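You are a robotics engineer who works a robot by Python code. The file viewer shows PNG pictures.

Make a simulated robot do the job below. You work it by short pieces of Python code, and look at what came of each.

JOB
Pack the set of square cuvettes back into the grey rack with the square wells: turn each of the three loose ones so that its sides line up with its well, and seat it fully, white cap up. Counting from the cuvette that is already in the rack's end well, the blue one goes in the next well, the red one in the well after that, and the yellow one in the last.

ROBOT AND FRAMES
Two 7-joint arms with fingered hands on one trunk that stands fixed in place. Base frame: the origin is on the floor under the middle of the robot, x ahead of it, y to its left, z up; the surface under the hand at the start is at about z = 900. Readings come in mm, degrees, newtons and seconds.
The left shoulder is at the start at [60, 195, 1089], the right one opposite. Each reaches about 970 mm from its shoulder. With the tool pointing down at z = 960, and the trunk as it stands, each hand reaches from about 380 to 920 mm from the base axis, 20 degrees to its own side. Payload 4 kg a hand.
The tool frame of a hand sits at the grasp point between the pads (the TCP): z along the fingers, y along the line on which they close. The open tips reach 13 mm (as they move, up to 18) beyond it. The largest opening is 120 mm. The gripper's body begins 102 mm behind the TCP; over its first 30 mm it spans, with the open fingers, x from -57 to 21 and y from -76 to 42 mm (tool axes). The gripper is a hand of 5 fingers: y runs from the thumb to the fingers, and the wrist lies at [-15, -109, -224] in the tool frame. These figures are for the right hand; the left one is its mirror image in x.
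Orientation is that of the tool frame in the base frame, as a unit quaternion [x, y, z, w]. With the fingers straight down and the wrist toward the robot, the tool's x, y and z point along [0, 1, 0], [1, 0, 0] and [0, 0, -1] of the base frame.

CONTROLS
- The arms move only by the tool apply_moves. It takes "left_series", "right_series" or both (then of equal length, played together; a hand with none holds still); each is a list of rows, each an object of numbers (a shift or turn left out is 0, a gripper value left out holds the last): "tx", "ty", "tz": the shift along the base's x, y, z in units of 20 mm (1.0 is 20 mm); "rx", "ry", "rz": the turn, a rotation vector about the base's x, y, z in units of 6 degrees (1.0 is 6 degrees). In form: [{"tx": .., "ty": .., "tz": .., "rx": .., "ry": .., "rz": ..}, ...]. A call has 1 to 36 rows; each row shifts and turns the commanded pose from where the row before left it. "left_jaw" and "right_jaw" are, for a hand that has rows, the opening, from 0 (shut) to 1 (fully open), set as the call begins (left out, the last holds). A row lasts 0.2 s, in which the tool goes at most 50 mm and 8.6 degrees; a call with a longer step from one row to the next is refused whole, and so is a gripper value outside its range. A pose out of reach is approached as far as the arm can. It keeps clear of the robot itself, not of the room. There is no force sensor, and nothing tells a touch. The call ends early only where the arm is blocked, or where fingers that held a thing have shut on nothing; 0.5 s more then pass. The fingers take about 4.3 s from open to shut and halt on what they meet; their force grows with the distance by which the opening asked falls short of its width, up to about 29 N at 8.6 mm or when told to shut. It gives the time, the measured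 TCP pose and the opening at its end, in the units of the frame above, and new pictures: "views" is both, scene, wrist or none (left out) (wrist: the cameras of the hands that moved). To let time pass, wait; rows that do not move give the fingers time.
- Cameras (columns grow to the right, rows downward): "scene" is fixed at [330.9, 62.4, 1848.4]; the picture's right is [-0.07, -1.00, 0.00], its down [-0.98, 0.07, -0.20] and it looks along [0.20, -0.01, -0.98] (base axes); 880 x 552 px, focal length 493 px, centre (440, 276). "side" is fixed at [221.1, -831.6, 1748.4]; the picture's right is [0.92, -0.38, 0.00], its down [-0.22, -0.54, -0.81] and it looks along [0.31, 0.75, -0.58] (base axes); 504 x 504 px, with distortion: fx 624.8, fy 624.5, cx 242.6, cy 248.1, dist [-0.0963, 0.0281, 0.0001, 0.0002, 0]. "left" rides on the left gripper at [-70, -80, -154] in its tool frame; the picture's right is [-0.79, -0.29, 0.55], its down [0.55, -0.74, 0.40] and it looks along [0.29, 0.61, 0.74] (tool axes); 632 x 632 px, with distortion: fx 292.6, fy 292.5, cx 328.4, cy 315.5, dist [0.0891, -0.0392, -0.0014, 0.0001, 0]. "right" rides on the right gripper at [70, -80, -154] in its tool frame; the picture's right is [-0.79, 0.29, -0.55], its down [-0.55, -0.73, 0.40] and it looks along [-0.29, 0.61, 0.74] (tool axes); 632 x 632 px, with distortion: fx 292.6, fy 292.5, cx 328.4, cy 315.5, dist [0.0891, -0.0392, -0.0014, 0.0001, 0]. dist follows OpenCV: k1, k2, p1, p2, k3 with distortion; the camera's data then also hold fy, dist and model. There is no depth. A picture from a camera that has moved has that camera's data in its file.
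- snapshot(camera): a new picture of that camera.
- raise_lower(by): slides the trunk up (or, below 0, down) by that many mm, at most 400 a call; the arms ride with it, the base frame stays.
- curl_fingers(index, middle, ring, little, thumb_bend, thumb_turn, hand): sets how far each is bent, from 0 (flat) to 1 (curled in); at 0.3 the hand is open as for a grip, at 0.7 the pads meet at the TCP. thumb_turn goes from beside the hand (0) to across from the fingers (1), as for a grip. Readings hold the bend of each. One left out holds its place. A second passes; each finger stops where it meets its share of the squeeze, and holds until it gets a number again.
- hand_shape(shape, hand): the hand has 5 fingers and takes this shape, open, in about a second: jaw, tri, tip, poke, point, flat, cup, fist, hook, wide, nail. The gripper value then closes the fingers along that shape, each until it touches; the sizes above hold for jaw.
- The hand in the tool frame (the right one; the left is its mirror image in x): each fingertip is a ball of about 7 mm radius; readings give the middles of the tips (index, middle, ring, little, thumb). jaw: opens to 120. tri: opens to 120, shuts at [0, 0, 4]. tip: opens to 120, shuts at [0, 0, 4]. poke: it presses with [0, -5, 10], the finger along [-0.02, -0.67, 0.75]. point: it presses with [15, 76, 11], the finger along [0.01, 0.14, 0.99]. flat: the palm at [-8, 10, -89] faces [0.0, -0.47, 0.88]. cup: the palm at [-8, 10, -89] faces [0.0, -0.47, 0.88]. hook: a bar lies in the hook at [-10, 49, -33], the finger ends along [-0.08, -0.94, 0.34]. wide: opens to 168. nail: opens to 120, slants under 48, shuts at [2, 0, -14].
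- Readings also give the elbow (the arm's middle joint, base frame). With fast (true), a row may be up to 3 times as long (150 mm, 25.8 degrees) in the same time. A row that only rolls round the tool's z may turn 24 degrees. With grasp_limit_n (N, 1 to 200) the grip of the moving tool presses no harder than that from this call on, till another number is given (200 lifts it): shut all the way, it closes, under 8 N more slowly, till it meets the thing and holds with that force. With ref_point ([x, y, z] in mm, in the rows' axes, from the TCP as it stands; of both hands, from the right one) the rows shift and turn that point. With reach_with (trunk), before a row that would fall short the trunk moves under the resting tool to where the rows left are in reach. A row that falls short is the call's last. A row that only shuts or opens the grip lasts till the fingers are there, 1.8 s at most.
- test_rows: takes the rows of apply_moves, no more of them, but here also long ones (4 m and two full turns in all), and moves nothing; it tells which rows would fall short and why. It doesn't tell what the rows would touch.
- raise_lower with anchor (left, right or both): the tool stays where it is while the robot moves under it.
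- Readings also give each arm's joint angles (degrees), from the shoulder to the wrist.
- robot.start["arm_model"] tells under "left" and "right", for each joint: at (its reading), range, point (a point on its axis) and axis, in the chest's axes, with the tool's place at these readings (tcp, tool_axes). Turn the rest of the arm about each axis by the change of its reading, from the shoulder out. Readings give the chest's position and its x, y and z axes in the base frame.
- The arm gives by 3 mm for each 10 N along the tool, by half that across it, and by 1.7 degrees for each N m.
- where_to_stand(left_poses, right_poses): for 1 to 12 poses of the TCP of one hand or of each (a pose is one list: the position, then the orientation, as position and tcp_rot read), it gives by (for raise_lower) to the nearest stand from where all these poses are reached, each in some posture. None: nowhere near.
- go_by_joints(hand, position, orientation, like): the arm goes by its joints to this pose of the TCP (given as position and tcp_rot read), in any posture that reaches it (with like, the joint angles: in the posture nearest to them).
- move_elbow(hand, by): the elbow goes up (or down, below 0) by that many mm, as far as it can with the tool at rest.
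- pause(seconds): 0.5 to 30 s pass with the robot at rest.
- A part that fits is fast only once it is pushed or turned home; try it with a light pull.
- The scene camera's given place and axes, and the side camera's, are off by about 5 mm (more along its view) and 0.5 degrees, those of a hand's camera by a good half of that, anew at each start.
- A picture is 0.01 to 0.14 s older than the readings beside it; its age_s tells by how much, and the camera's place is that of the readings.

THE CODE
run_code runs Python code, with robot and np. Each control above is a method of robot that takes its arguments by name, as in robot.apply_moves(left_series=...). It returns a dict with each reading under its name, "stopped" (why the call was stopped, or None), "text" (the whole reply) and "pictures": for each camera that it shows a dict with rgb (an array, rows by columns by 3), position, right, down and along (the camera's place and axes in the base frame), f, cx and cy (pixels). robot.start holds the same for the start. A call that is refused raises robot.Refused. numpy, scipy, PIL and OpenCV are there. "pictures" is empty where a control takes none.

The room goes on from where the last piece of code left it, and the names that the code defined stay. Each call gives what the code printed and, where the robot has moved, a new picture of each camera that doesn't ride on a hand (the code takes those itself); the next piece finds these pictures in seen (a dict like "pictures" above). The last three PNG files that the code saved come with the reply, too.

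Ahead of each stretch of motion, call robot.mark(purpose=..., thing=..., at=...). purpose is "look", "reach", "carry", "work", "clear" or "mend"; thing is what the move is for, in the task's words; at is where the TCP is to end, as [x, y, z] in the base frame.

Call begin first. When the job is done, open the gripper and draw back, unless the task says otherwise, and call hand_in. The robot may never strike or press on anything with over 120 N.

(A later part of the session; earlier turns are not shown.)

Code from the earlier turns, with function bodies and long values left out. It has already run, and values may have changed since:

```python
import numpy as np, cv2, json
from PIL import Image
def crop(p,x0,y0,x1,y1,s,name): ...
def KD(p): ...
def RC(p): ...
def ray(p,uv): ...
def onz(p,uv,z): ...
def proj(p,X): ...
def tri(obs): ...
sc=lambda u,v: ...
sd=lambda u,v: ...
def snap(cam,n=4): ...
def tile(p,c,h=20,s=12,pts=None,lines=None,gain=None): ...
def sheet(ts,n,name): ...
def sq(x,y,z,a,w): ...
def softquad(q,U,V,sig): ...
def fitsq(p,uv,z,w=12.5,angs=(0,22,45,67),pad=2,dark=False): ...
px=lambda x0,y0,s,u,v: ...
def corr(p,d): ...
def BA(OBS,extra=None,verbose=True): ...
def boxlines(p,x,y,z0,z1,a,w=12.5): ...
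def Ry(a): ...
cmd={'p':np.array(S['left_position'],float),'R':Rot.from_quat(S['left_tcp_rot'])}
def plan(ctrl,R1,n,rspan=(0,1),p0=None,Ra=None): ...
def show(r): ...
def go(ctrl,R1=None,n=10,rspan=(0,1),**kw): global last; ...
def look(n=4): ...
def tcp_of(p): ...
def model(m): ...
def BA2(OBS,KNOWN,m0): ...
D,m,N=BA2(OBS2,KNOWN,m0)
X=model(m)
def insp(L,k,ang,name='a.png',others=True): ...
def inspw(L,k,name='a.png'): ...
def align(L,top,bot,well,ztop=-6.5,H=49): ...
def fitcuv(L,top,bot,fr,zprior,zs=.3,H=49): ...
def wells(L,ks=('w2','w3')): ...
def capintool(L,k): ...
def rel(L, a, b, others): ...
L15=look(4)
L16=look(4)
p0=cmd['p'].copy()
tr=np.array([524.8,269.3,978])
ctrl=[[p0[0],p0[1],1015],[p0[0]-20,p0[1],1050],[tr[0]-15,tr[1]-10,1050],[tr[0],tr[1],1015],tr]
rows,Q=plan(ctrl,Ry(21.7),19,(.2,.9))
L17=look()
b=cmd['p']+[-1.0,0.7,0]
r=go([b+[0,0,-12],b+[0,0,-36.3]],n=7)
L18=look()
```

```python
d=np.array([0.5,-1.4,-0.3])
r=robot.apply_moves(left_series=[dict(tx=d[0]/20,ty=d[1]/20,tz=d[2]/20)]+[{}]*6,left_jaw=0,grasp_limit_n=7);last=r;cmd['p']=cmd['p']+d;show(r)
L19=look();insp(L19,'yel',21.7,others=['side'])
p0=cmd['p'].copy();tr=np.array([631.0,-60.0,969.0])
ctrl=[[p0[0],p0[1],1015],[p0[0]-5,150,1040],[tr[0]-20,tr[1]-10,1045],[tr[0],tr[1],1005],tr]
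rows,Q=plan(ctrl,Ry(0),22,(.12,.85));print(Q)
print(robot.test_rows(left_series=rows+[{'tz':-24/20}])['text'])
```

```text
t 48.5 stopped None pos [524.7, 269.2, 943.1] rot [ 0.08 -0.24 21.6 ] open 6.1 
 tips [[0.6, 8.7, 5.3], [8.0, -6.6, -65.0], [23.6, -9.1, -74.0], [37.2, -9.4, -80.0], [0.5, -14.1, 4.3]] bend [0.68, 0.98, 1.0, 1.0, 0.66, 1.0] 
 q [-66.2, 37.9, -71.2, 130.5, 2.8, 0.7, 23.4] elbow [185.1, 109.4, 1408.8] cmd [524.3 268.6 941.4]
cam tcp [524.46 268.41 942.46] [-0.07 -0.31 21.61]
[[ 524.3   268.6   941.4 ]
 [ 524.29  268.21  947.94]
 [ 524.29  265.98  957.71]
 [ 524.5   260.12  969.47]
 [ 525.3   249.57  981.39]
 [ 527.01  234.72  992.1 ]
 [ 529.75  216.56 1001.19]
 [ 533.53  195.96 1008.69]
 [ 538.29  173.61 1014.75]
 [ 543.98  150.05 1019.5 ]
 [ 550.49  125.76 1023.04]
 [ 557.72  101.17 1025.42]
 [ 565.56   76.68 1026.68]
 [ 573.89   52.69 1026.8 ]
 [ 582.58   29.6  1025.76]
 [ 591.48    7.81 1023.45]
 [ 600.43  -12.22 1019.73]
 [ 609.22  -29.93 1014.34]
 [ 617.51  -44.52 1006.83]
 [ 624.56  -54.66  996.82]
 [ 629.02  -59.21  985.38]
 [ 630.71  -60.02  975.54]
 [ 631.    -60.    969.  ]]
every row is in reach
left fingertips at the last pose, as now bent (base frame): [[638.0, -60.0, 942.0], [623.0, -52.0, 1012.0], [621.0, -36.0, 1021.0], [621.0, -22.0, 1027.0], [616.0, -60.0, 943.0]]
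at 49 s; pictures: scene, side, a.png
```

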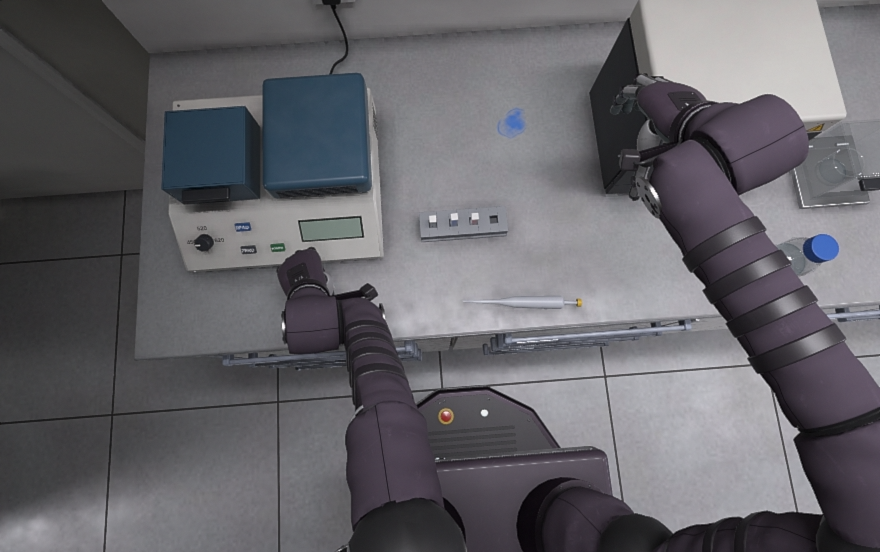

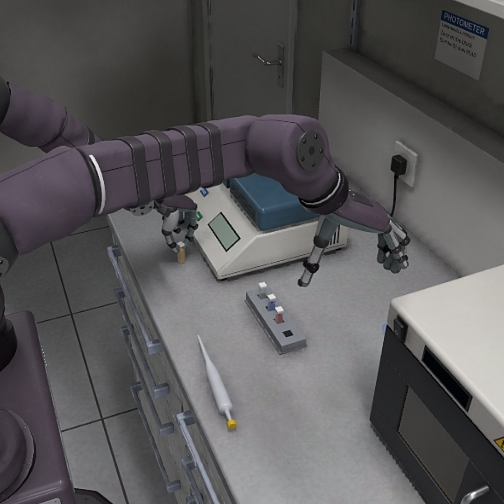

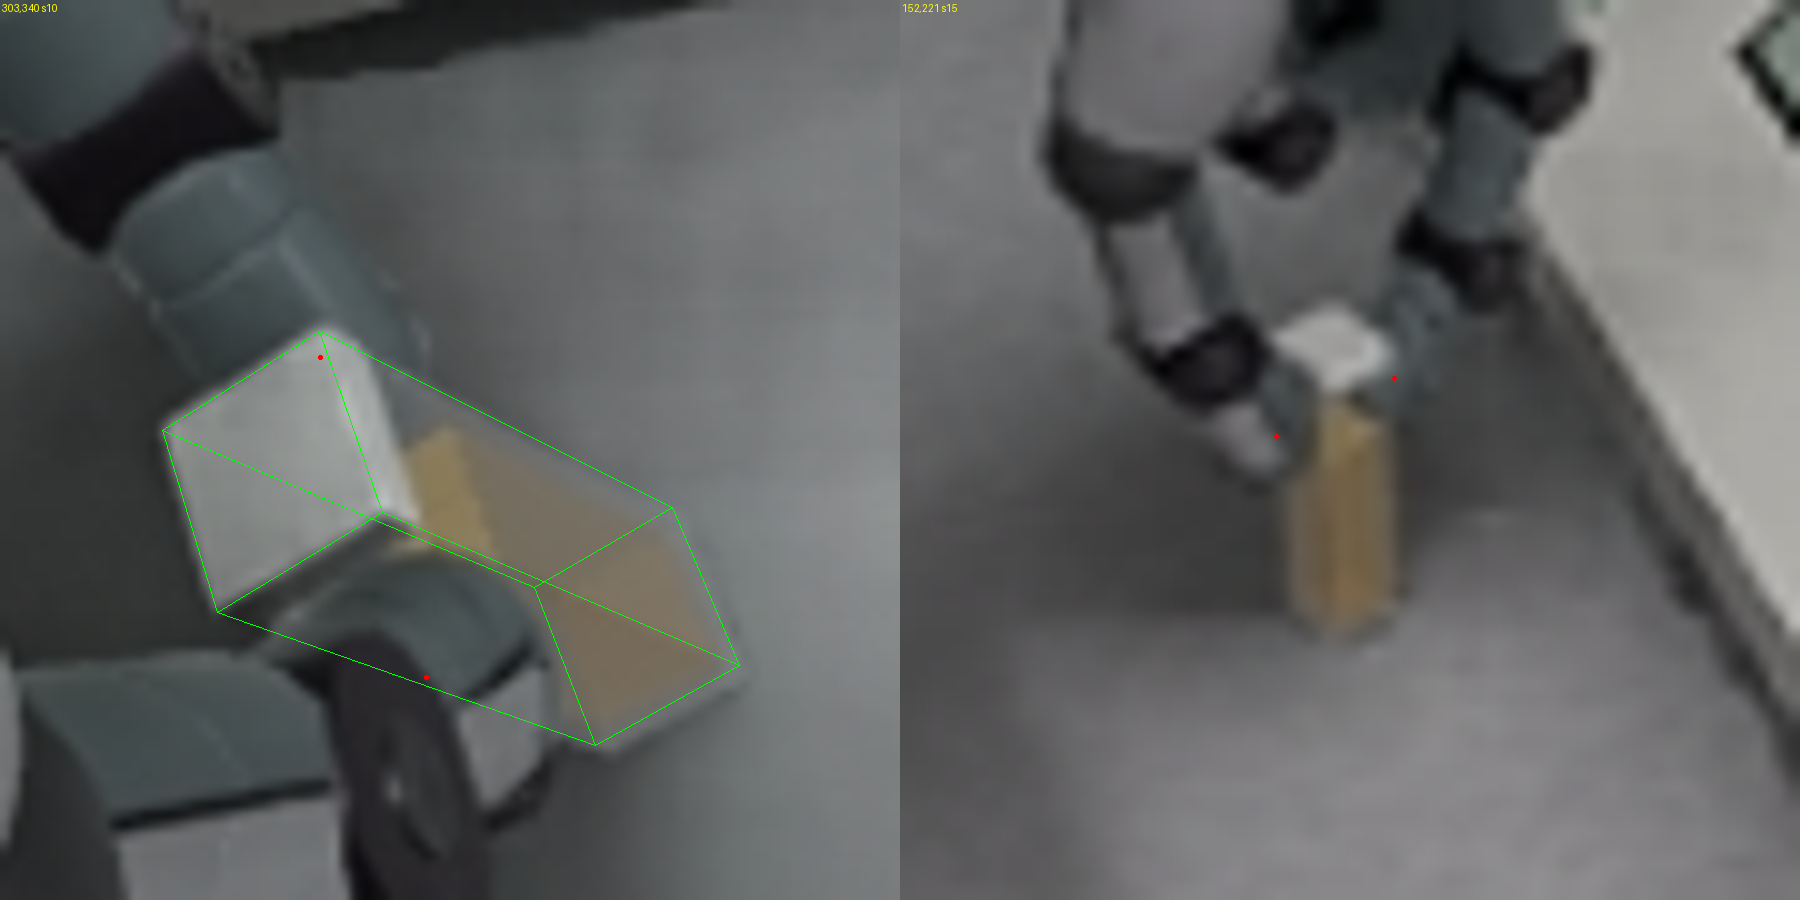

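```python
robot.mark(purpose='carry',thing='yellow cuvette',at=[631.5,-60,947])
tr=np.array([632.2,-60.3,969.0])
ctrl=[[p0[0],p0[1],1015],[p0[0]-5,150,1040],[tr[0]-20,tr[1]-10,1045],[tr[0],tr[1],1005],tr]
r=go(ctrl,Ry(0),22,(.12,.85))
L20=look(8);O20=inspw(L20,'w3')
```

```text
t 53.5 stopped None pos [631.5, -60.5, 970.9] rot [0.16 0.16 0.  ] open 6.3 
 tips [[0.6, 8.7, 5.3], [7.7, -4.9, -70.0], [23.4, -6.1, -77.9], [37.7, -7.5, -84.1], [0.5, -14.1, 4.3]] bend [0.68, 1.0, 1.0, 1.0, 0.66, 1.0] 
 q [-69.6, 57.2, -49.7, 95.1, 5.5, 21.4, 32.0] elbow [199.7, -9.9, 1345.8] cmd [632.2 -60.3 969. ]
cam tcp [632.32 -61.5  971.39] [ 0.11  0.24 -0.06]
at 54 s; pictures: scene, side, a.png, b.png
```

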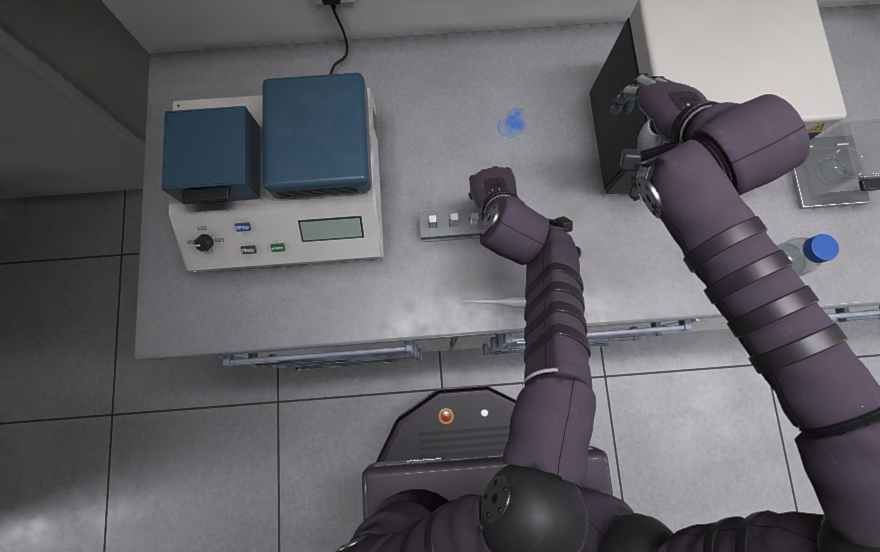

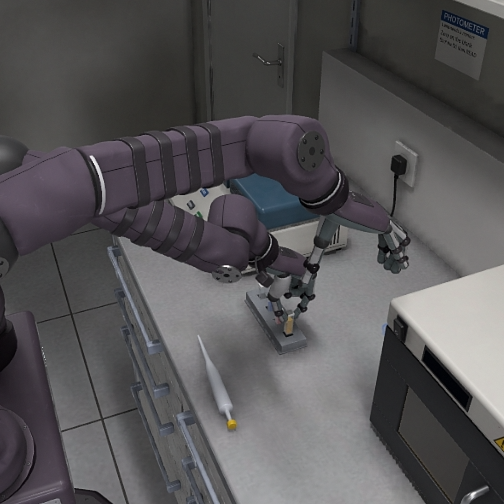

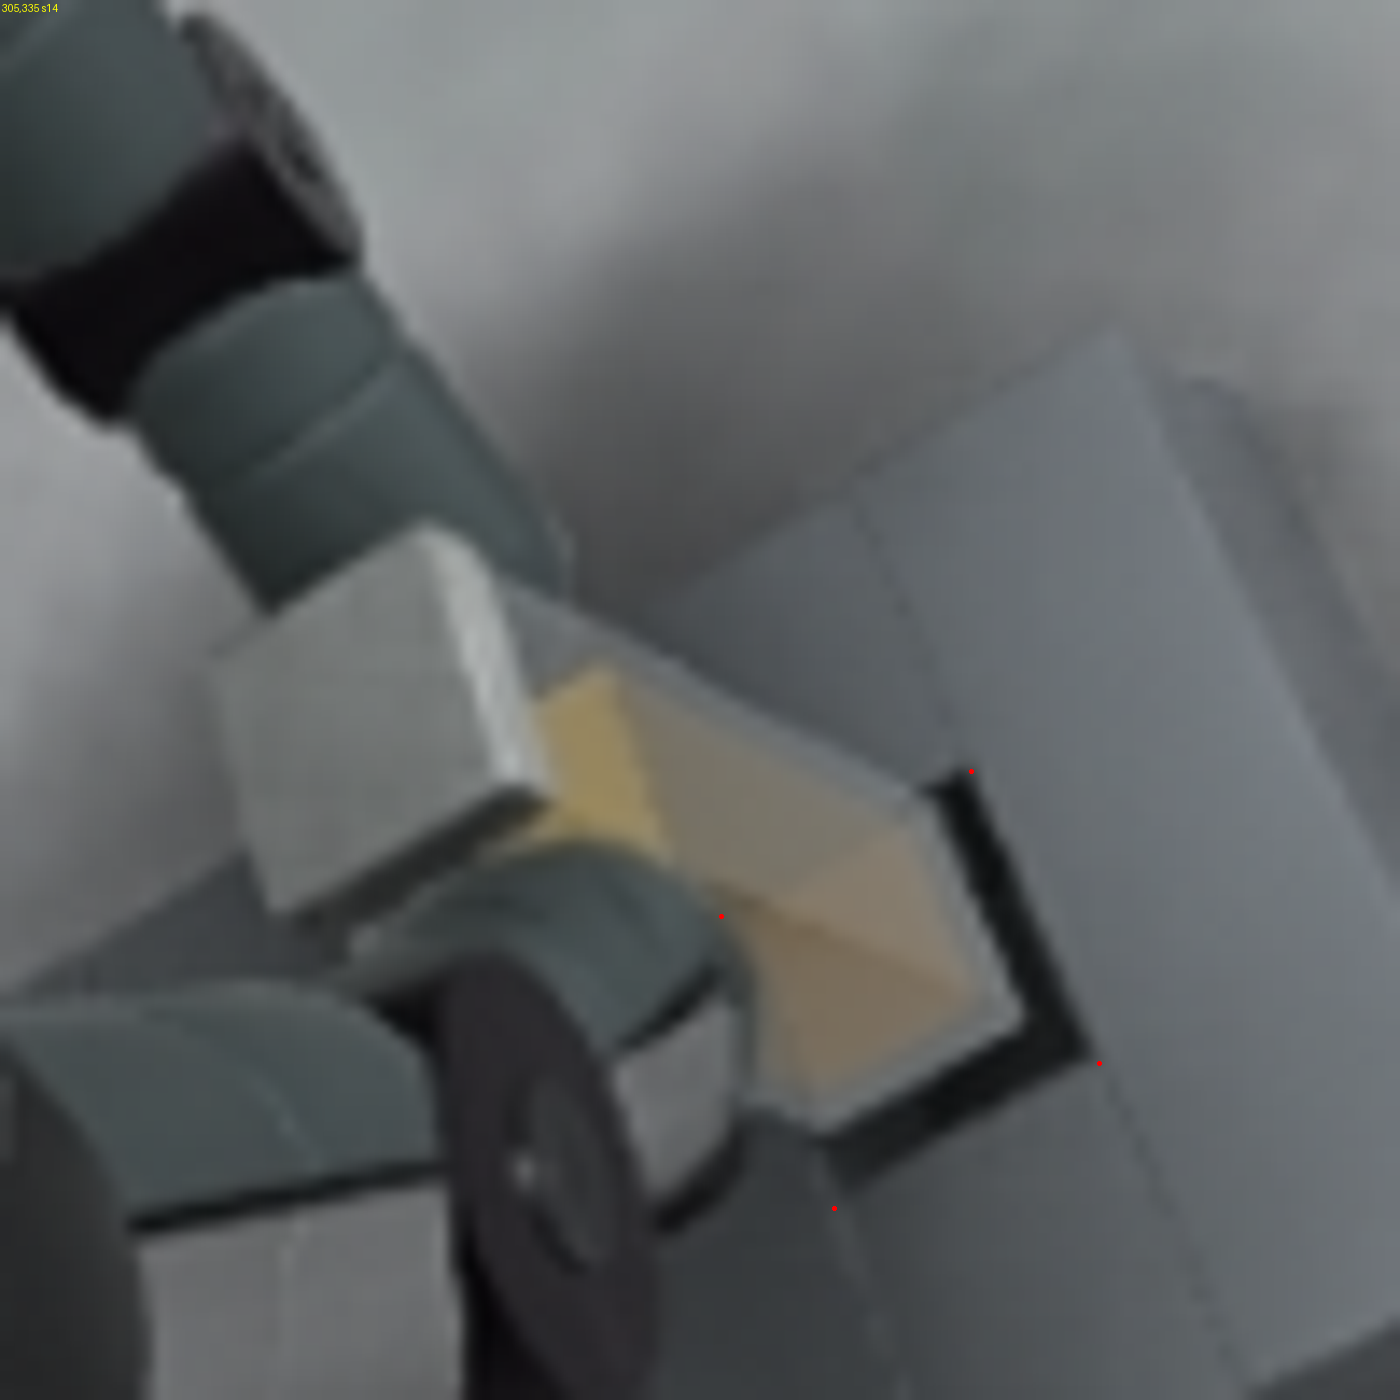

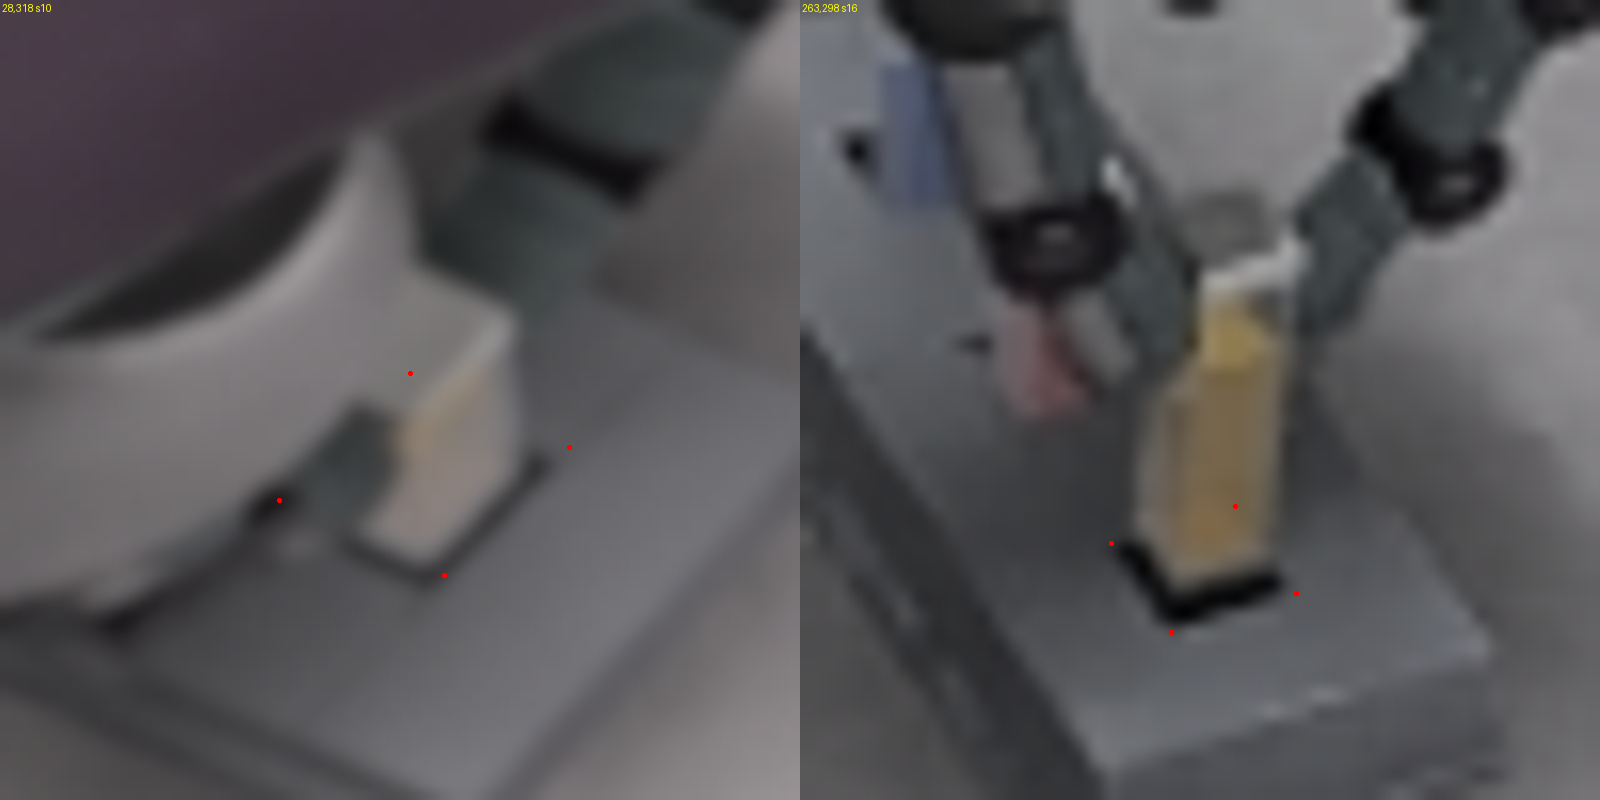

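```python
for zt in [-4.5,-5.5,-6.5]:
    d=align(L20,dict(FL=(200,660),FR=(422,520),NR=(510,785),NL=(280,922)),dict(FR=(927,793),NR=(1028,1020),NL=(817,1138)),dict(FR=(970,765),NR=(1097,1055),NL=(845,1198)),ztop=zt)
rel(L20,(1028,1020),(1097,1055),[(O20['right'],(28,318,10),(425,568),(428,590)),(O20['side'],(263,298,16),(383,595),(376,630))])
```

```text
top [631.18 -59.84 975.93] rot [-0.13  2.42  0.13] w [12.85 12.87] bottom [629.11 -59.96 926.98] cost 2.9727197779608936
{'FR': array([637.51, -67.71, 922.66]), 'NR': array([621.  , -67.71, 922.66]), 'NL': array([620.79, -51.87, 922.66])}
well [629.15 -59.79 922.66] shift [ 0.04  0.17 -4.31]
top [630.67 -60.34 976.93] rot [0.01 2.26 0.13] w [12.77 12.82] bottom [628.74 -60.33 927.96] cost 2.545350273703812
{'FR': array([637.51, -67.71, 922.66]), 'NR': array([621.  , -67.71, 922.66]), 'NL': array([620.79, -51.87, 922.66])}
well [629.15 -59.79 922.66] shift [ 0.41  0.54 -5.3 ]
top [630.16 -60.83 977.92] rot [0.16 2.1  0.13] w [12.69 12.77] bottom [628.36 -60.69 928.95] cost 2.2019650350013125
{'FR': array([637.51, -67.71, 922.66]), 'NR': array([621.  , -67.71, 922.66]), 'NL': array([620.79, -51.87, 922.66])}
well [629.15 -59.79 922.66] shift [ 0.79  0.9  -6.29]
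[array([2.51, 2.  , 2.  ]), array([1.81, 1.31, 4.  ]), array([1.11, 0.63, 6.  ])]
[array([1.44, 1.3 , 2.  ]), array([1.11, 0.87, 4.  ]), array([0.77, 0.45, 6.  ])]
[array([2.39, 3.2 , 2.  ]), array([1.41, 1.33, 4.  ]), array([ 0.43, -0.53,  6.  ])]
NR corner offset [1.21 0.84 4.7 ]
at 54 s; pictures: none, as the robot has not moved
```

```python
b=cmd['p']+[0.7,0.5,0]
r=go([b+[0,0,-.5],b+[0,0,-1.5],b+[0,0,-9]],n=7)
L21=look(6);O21=inspw(L21,'w3')
```

```text
t 55.2 stopped None pos [632.4, -61.3, 963.0] rot [0.16 0.16 0.  ] open 6.1 
 tips [[0.6, 8.7, 5.3], [7.7, -4.9, -70.0], [23.4, -6.1, -77.9], [37.7, -7.5, -84.1], [0.5, -14.1, 4.3]] bend [0.69, 1.0, 1.0, 1.0, 0.66, 1.0] 
 q [-69.2, 57.8, -49.4, 95.7, 5.8, 20.3, 32.0] elbow [195.0, -11.6, 1344.7] cmd [632.9 -59.8 960. ]
cam tcp [632.13 -60.29 962.67] [ 0.02  0.11 -0.1 ]
at 55 s; pictures: scene, side, a.png, b.png
```

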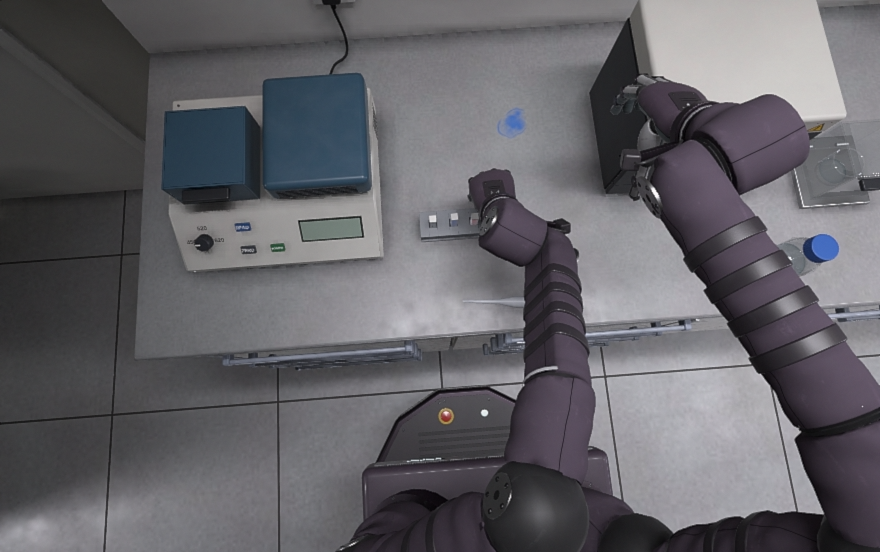

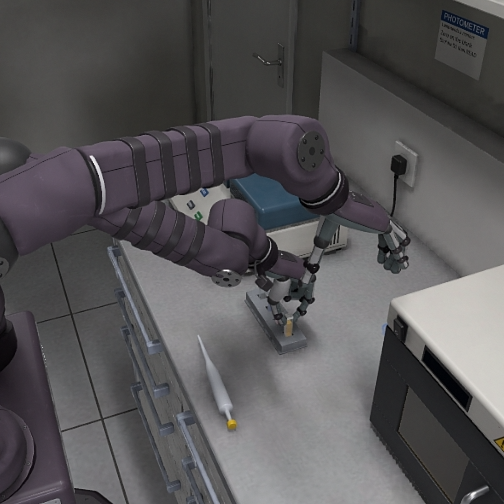

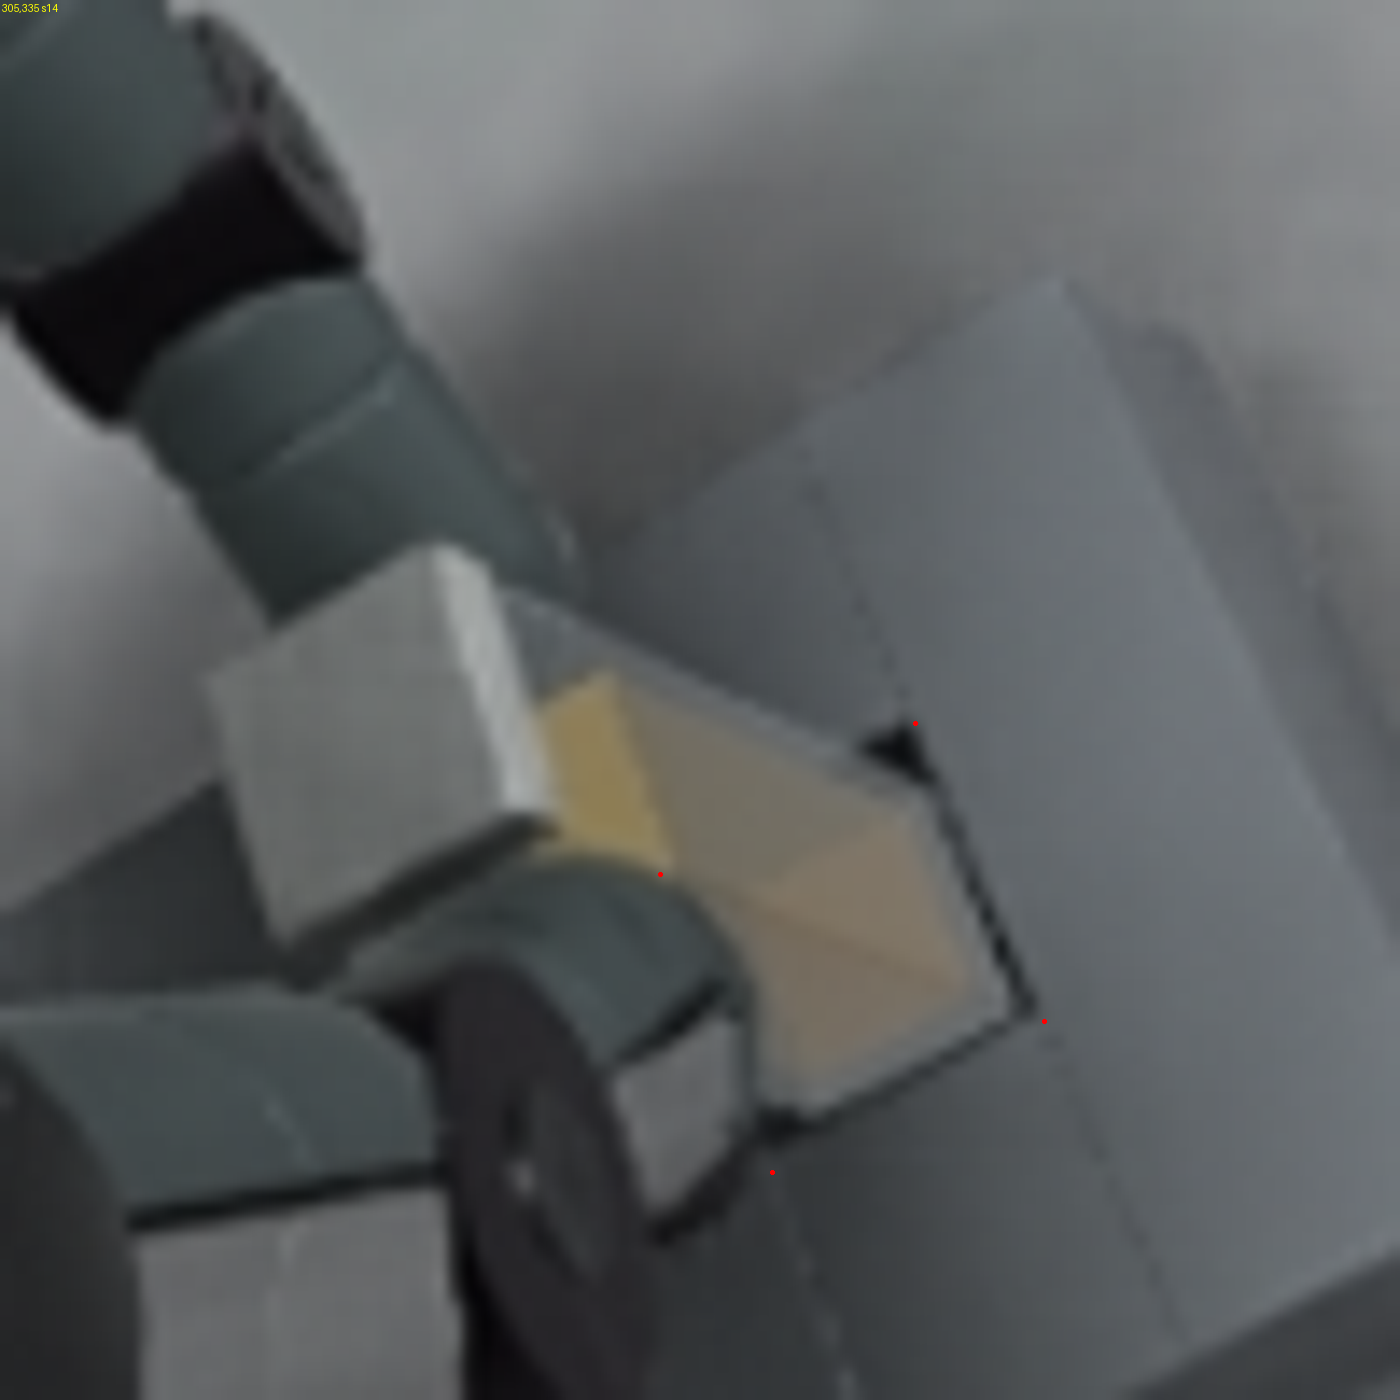

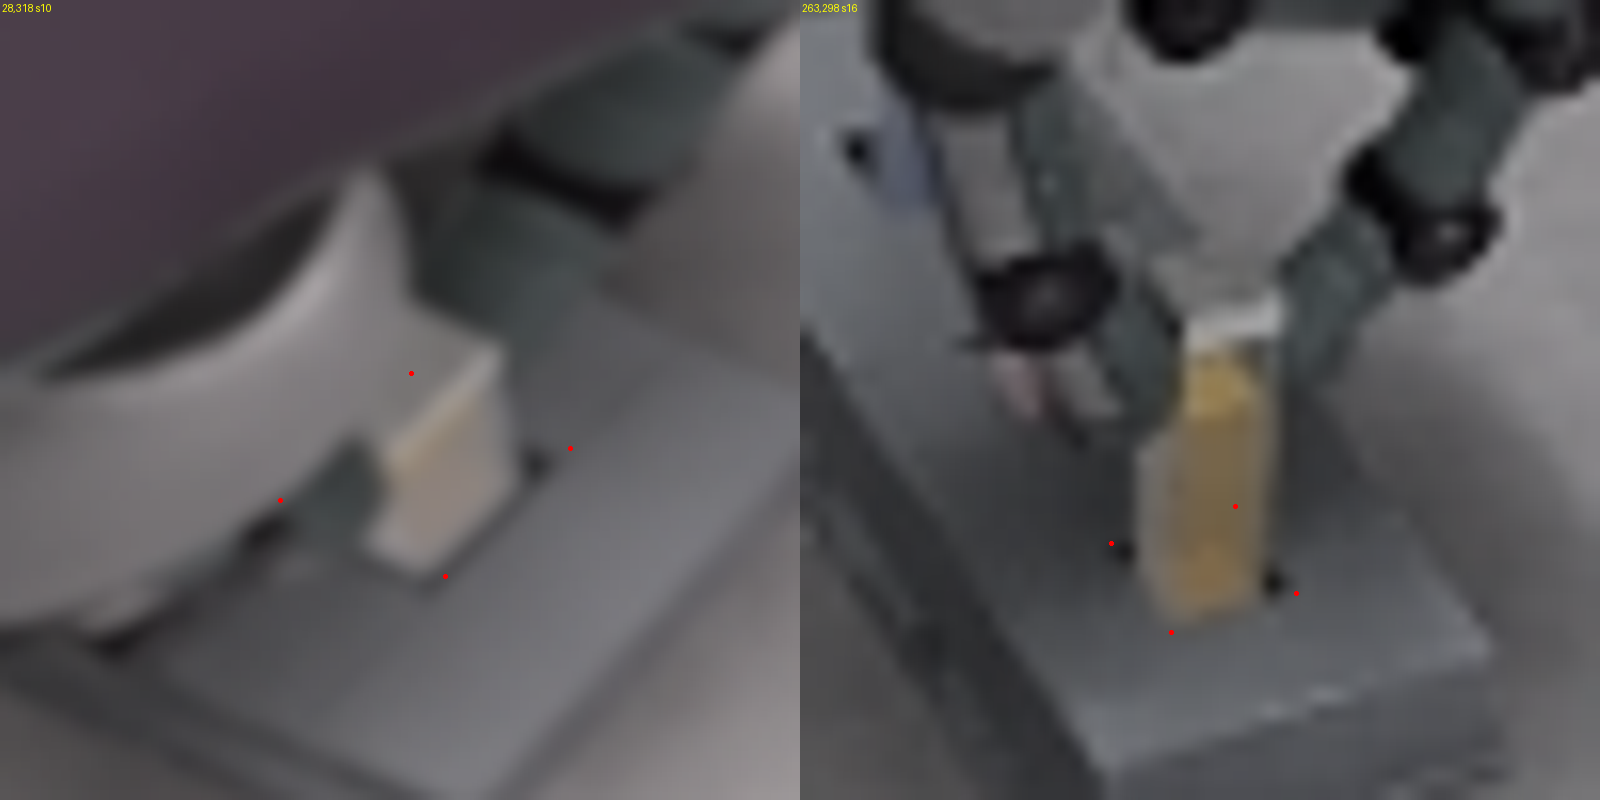

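```python
d=align(L21,dict(FL=(203,678),FR=(432,540),NR=(512,808),NL=(283,950)),dict(FR=(925,785),NR=(1018,1012),NL=(807,1122)),dict(FR=(912,718),NR=(1042,1015),NL=(772,1160)),ztop=-5)
assert np.abs(d[:2]).max()<1.4
r=go([cmd['p']+[-0.2,-0.2,-14.7]],n=6)
L22=look(4);tile(L22,(355,385),50,10).save('c.png')
```

```text
top [629.73 -58.72 967.69] rot [-0.19  0.22 -1.25] w [12.84 12.71] bottom [629.54 -58.88 918.69] cost 2.189012582053864
{'FR': array([637.53, -67.55, 922.66]), 'NR': array([620.93, -67.64, 922.66]), 'NL': array([621.15, -51.3 , 922.66])}
well [629.34 -59.42 922.66] shift [-0.2  -0.54  3.97]
t 56.7 stopped None pos [633.3, -60.7, 947.7] rot [0.08 0.08 0.  ] open 6.7 
 tips [[-1.1, 8.9, 5.2], [7.7, -4.9, -70.0], [23.4, -6.1, -77.9], [37.7, -7.5, -84.1], [-1.2, -14.2, 4.0]] bend [0.69, 1.0, 1.0, 1.0, 0.66, 1.0] 
 q [-68.6, 59.2, -48.7, 96.0, 6.3, 18.5, 32.3] elbow [199.9, -17.8, 1337.6] cmd [632.7 -60.  945.3]
at 57 s; pictures: scene, side, c.png
```

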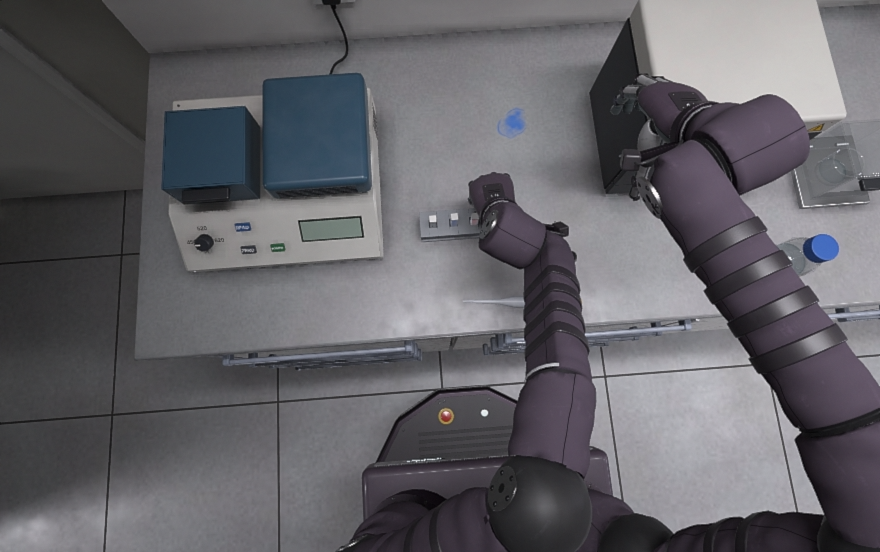

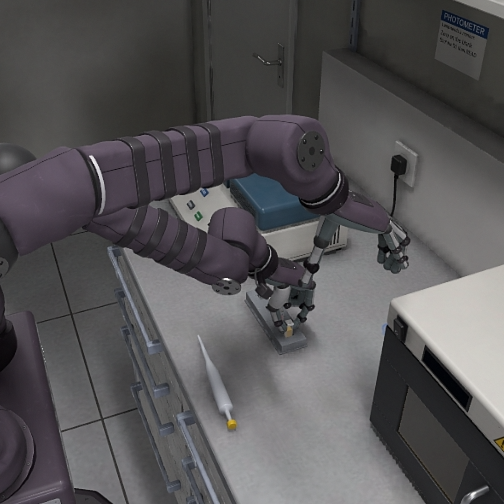

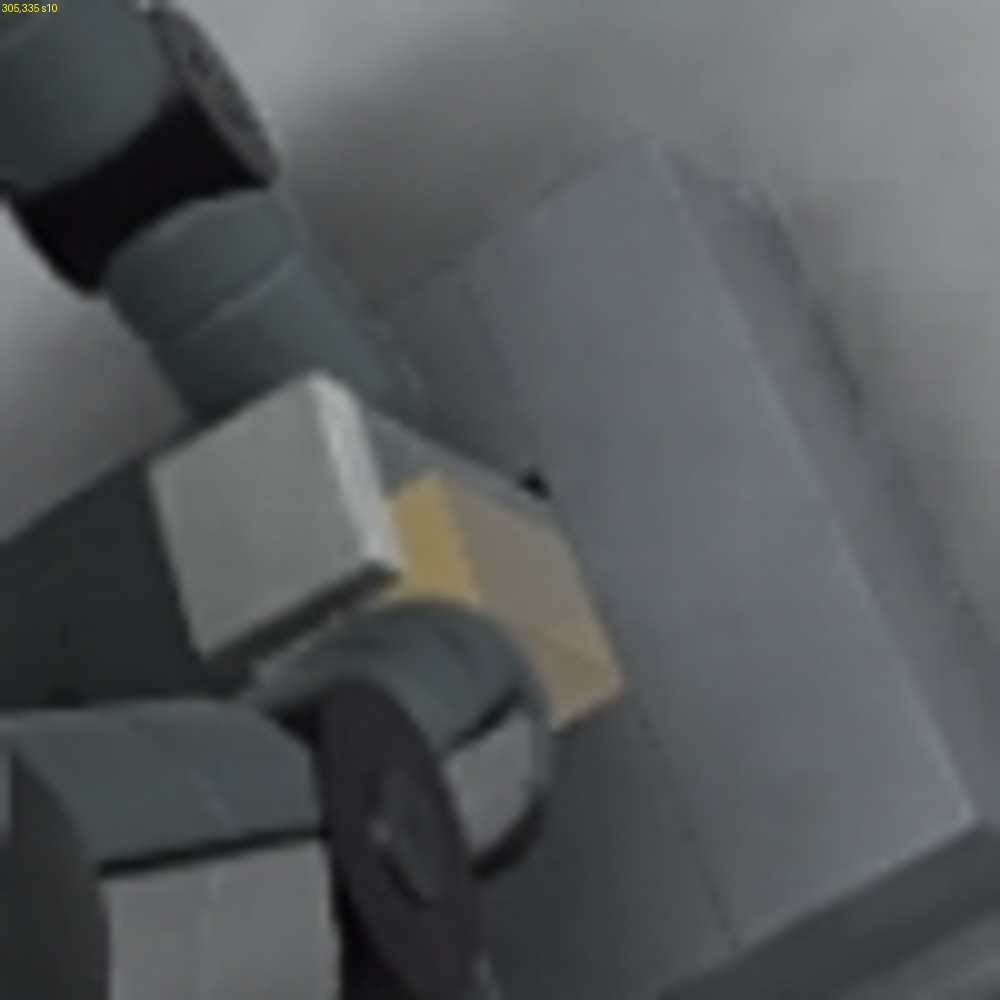

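```python
robot.mark(purpose='clear',thing='yellow cuvette',at=[545,60,1080])
r=robot.apply_moves(left_series=[{}],left_jaw=0.27);last=r;show(r)
p0=cmd['p'].copy()
r=go([[p0[0],p0[1],1015],[p0[0]-10,p0[1]+10,1060],[545,60,1080]],Ry(-8),12,(.25,1),left_jaw=0.5)
L23=look(6);c=corr(L23,D['left'])
sc2=corr(snap('scene',3),D['scene']);sd2=corr(snap('side',3),D['side'])
for k in ['w0','w1','w2','w3']:
    ob=[]
    for q in [sc2,sd2,c]:
        t,u,e=fitsq(q,proj(q,X[k]+[0,0,31])[0],953.3);ob.append((q,u));print(k,t)
    print(k,tri(ob),X[k])
tile(c,proj(c,m[10:13]+[0,0,10])[0],110,5).save('a.png')
sheet([tile(sc2,proj(sc2,m[10:13])[0],52,8),tile(sd2,proj(sd2,m[10:13])[0],52,8)],2,'b.png')
```

```text
t 58.2 stopped None pos [632.5, -61.2, 945.4] rot [0.16 0.16 0.  ] open 32.2 
 tips [[0.4, 22.7, 4.9], [8.0, -7.7, -56.3], [24.4, -10.6, -66.3], [36.3, -9.6, -73.1], [-0.2, -23.9, 4.0]] bend [0.59, 0.93, 0.95, 0.96, 0.59, 1.0] 
 q [-68.6, 59.3, -48.7, 96.0, 6.4, 18.4, 32.3] elbow [199.7, -18.0, 1334.1] cmd [632.7 -60.  945.3]
t 61.0 stopped None pos [543.3, 59.8, 1081.5] rot [-0.16 -0.16 -8.03] open 59.2 
 tips [[-0.3, 37.0, 4.6], [8.0, -7.7, -56.3], [24.4, -10.6, -66.3], [36.3, -9.6, -73.1], [0.1, -37.4, 3.7]] bend [0.5, 0.93, 0.95, 0.96, 0.5, 1.0] 
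 q [-88.5, 28.3, -68.0, 115.9, -3.9, 24.3, 18.4] elbow [100.7, 129.6, 1435.8] cmd [ 545.   60. 1080.]
w0 [629.64  75.64  -9.29  32.16   0.05]
w0 [628.88  60.28  -0.96  13.71   0.47]
w0 [630.39  59.75   0.32  13.23   0.44]
w0 (array([634.26,  69.29, 943.81]), [np.float64(6.63), np.float64(1.41), np.float64(7.74)]) [628.63  60.75 922.66]
w1 [630.11  18.82   0.64  13.75   0.46]
w1 [629.95  19.33   1.03  13.25   0.4 ]
w1 [631.3   18.37   2.51  13.02   0.43]
w1 (array([629.94,  18.55, 954.31]), [np.float64(0.36), np.float64(0.46), np.float64(0.68)]) [628.71  20.71 922.66]
w2 [627.94 -20.56  -0.51  13.05   0.31]
w2 [627.94 -20.06   0.22  13.06   0.32]
w2 [628.99 -21.25  -0.03  12.99   0.39]
w2 (array([627.78, -20.85, 954.32]), [np.float64(0.41), np.float64(0.33), np.float64(0.59)]) [628.78 -19.32 922.66]
w3 [629.39 -61.42  -0.67  12.69   0.24]
w3 [628.99 -60.78  -0.01  13.07   0.3 ]
w3 [630.12 -62.08  -0.78  12.91   0.4 ]
w3 (array([628.96, -61.56, 954.38]), [np.float64(0.29), np.float64(0.47), np.float64(0.48)]) [628.85 -59.35 922.66]
at 61 s; pictures: scene, side, a.png, b.png
```

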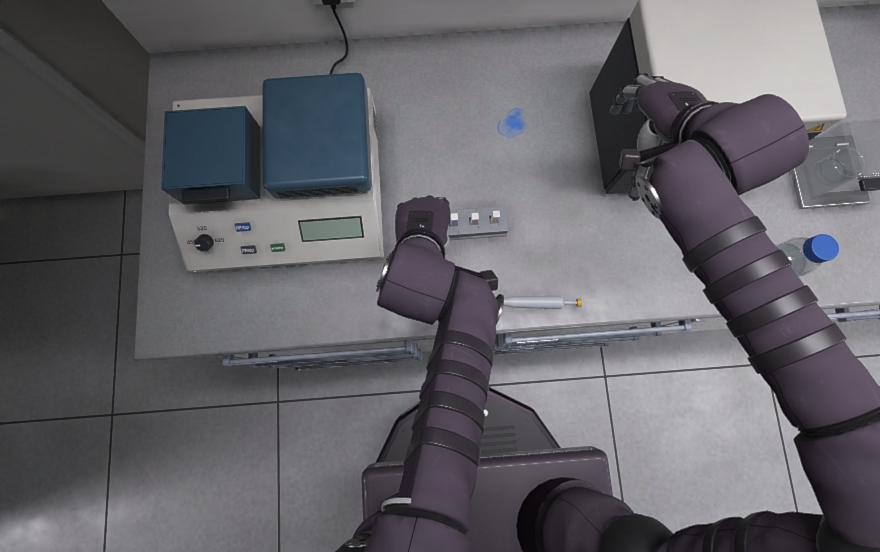

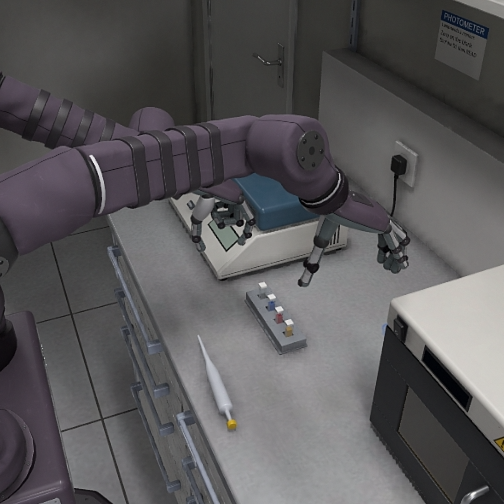

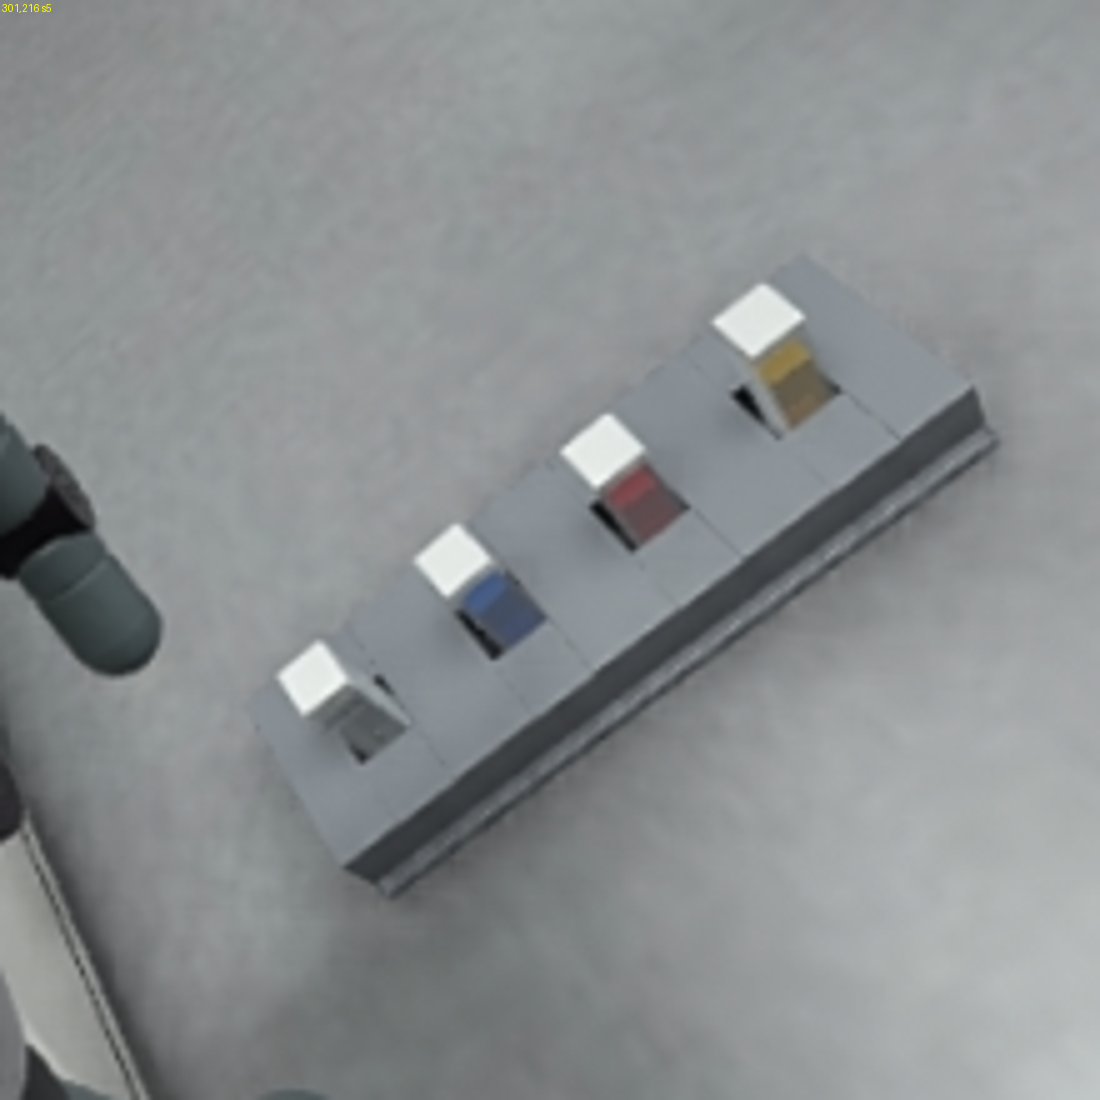

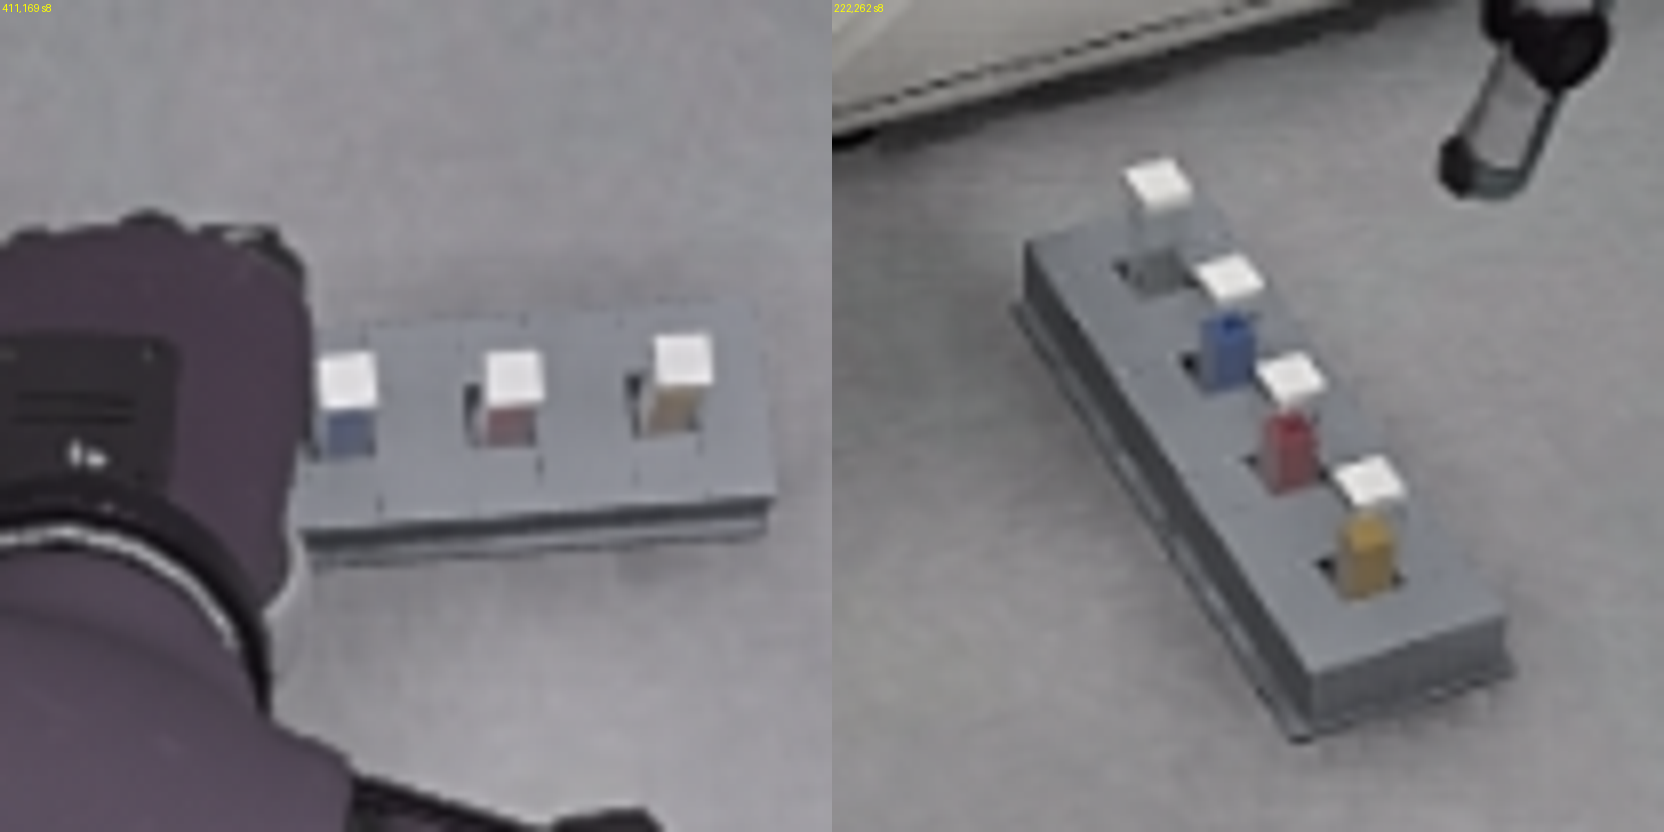

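Request:
hand_in()

```text
Handed in.
```

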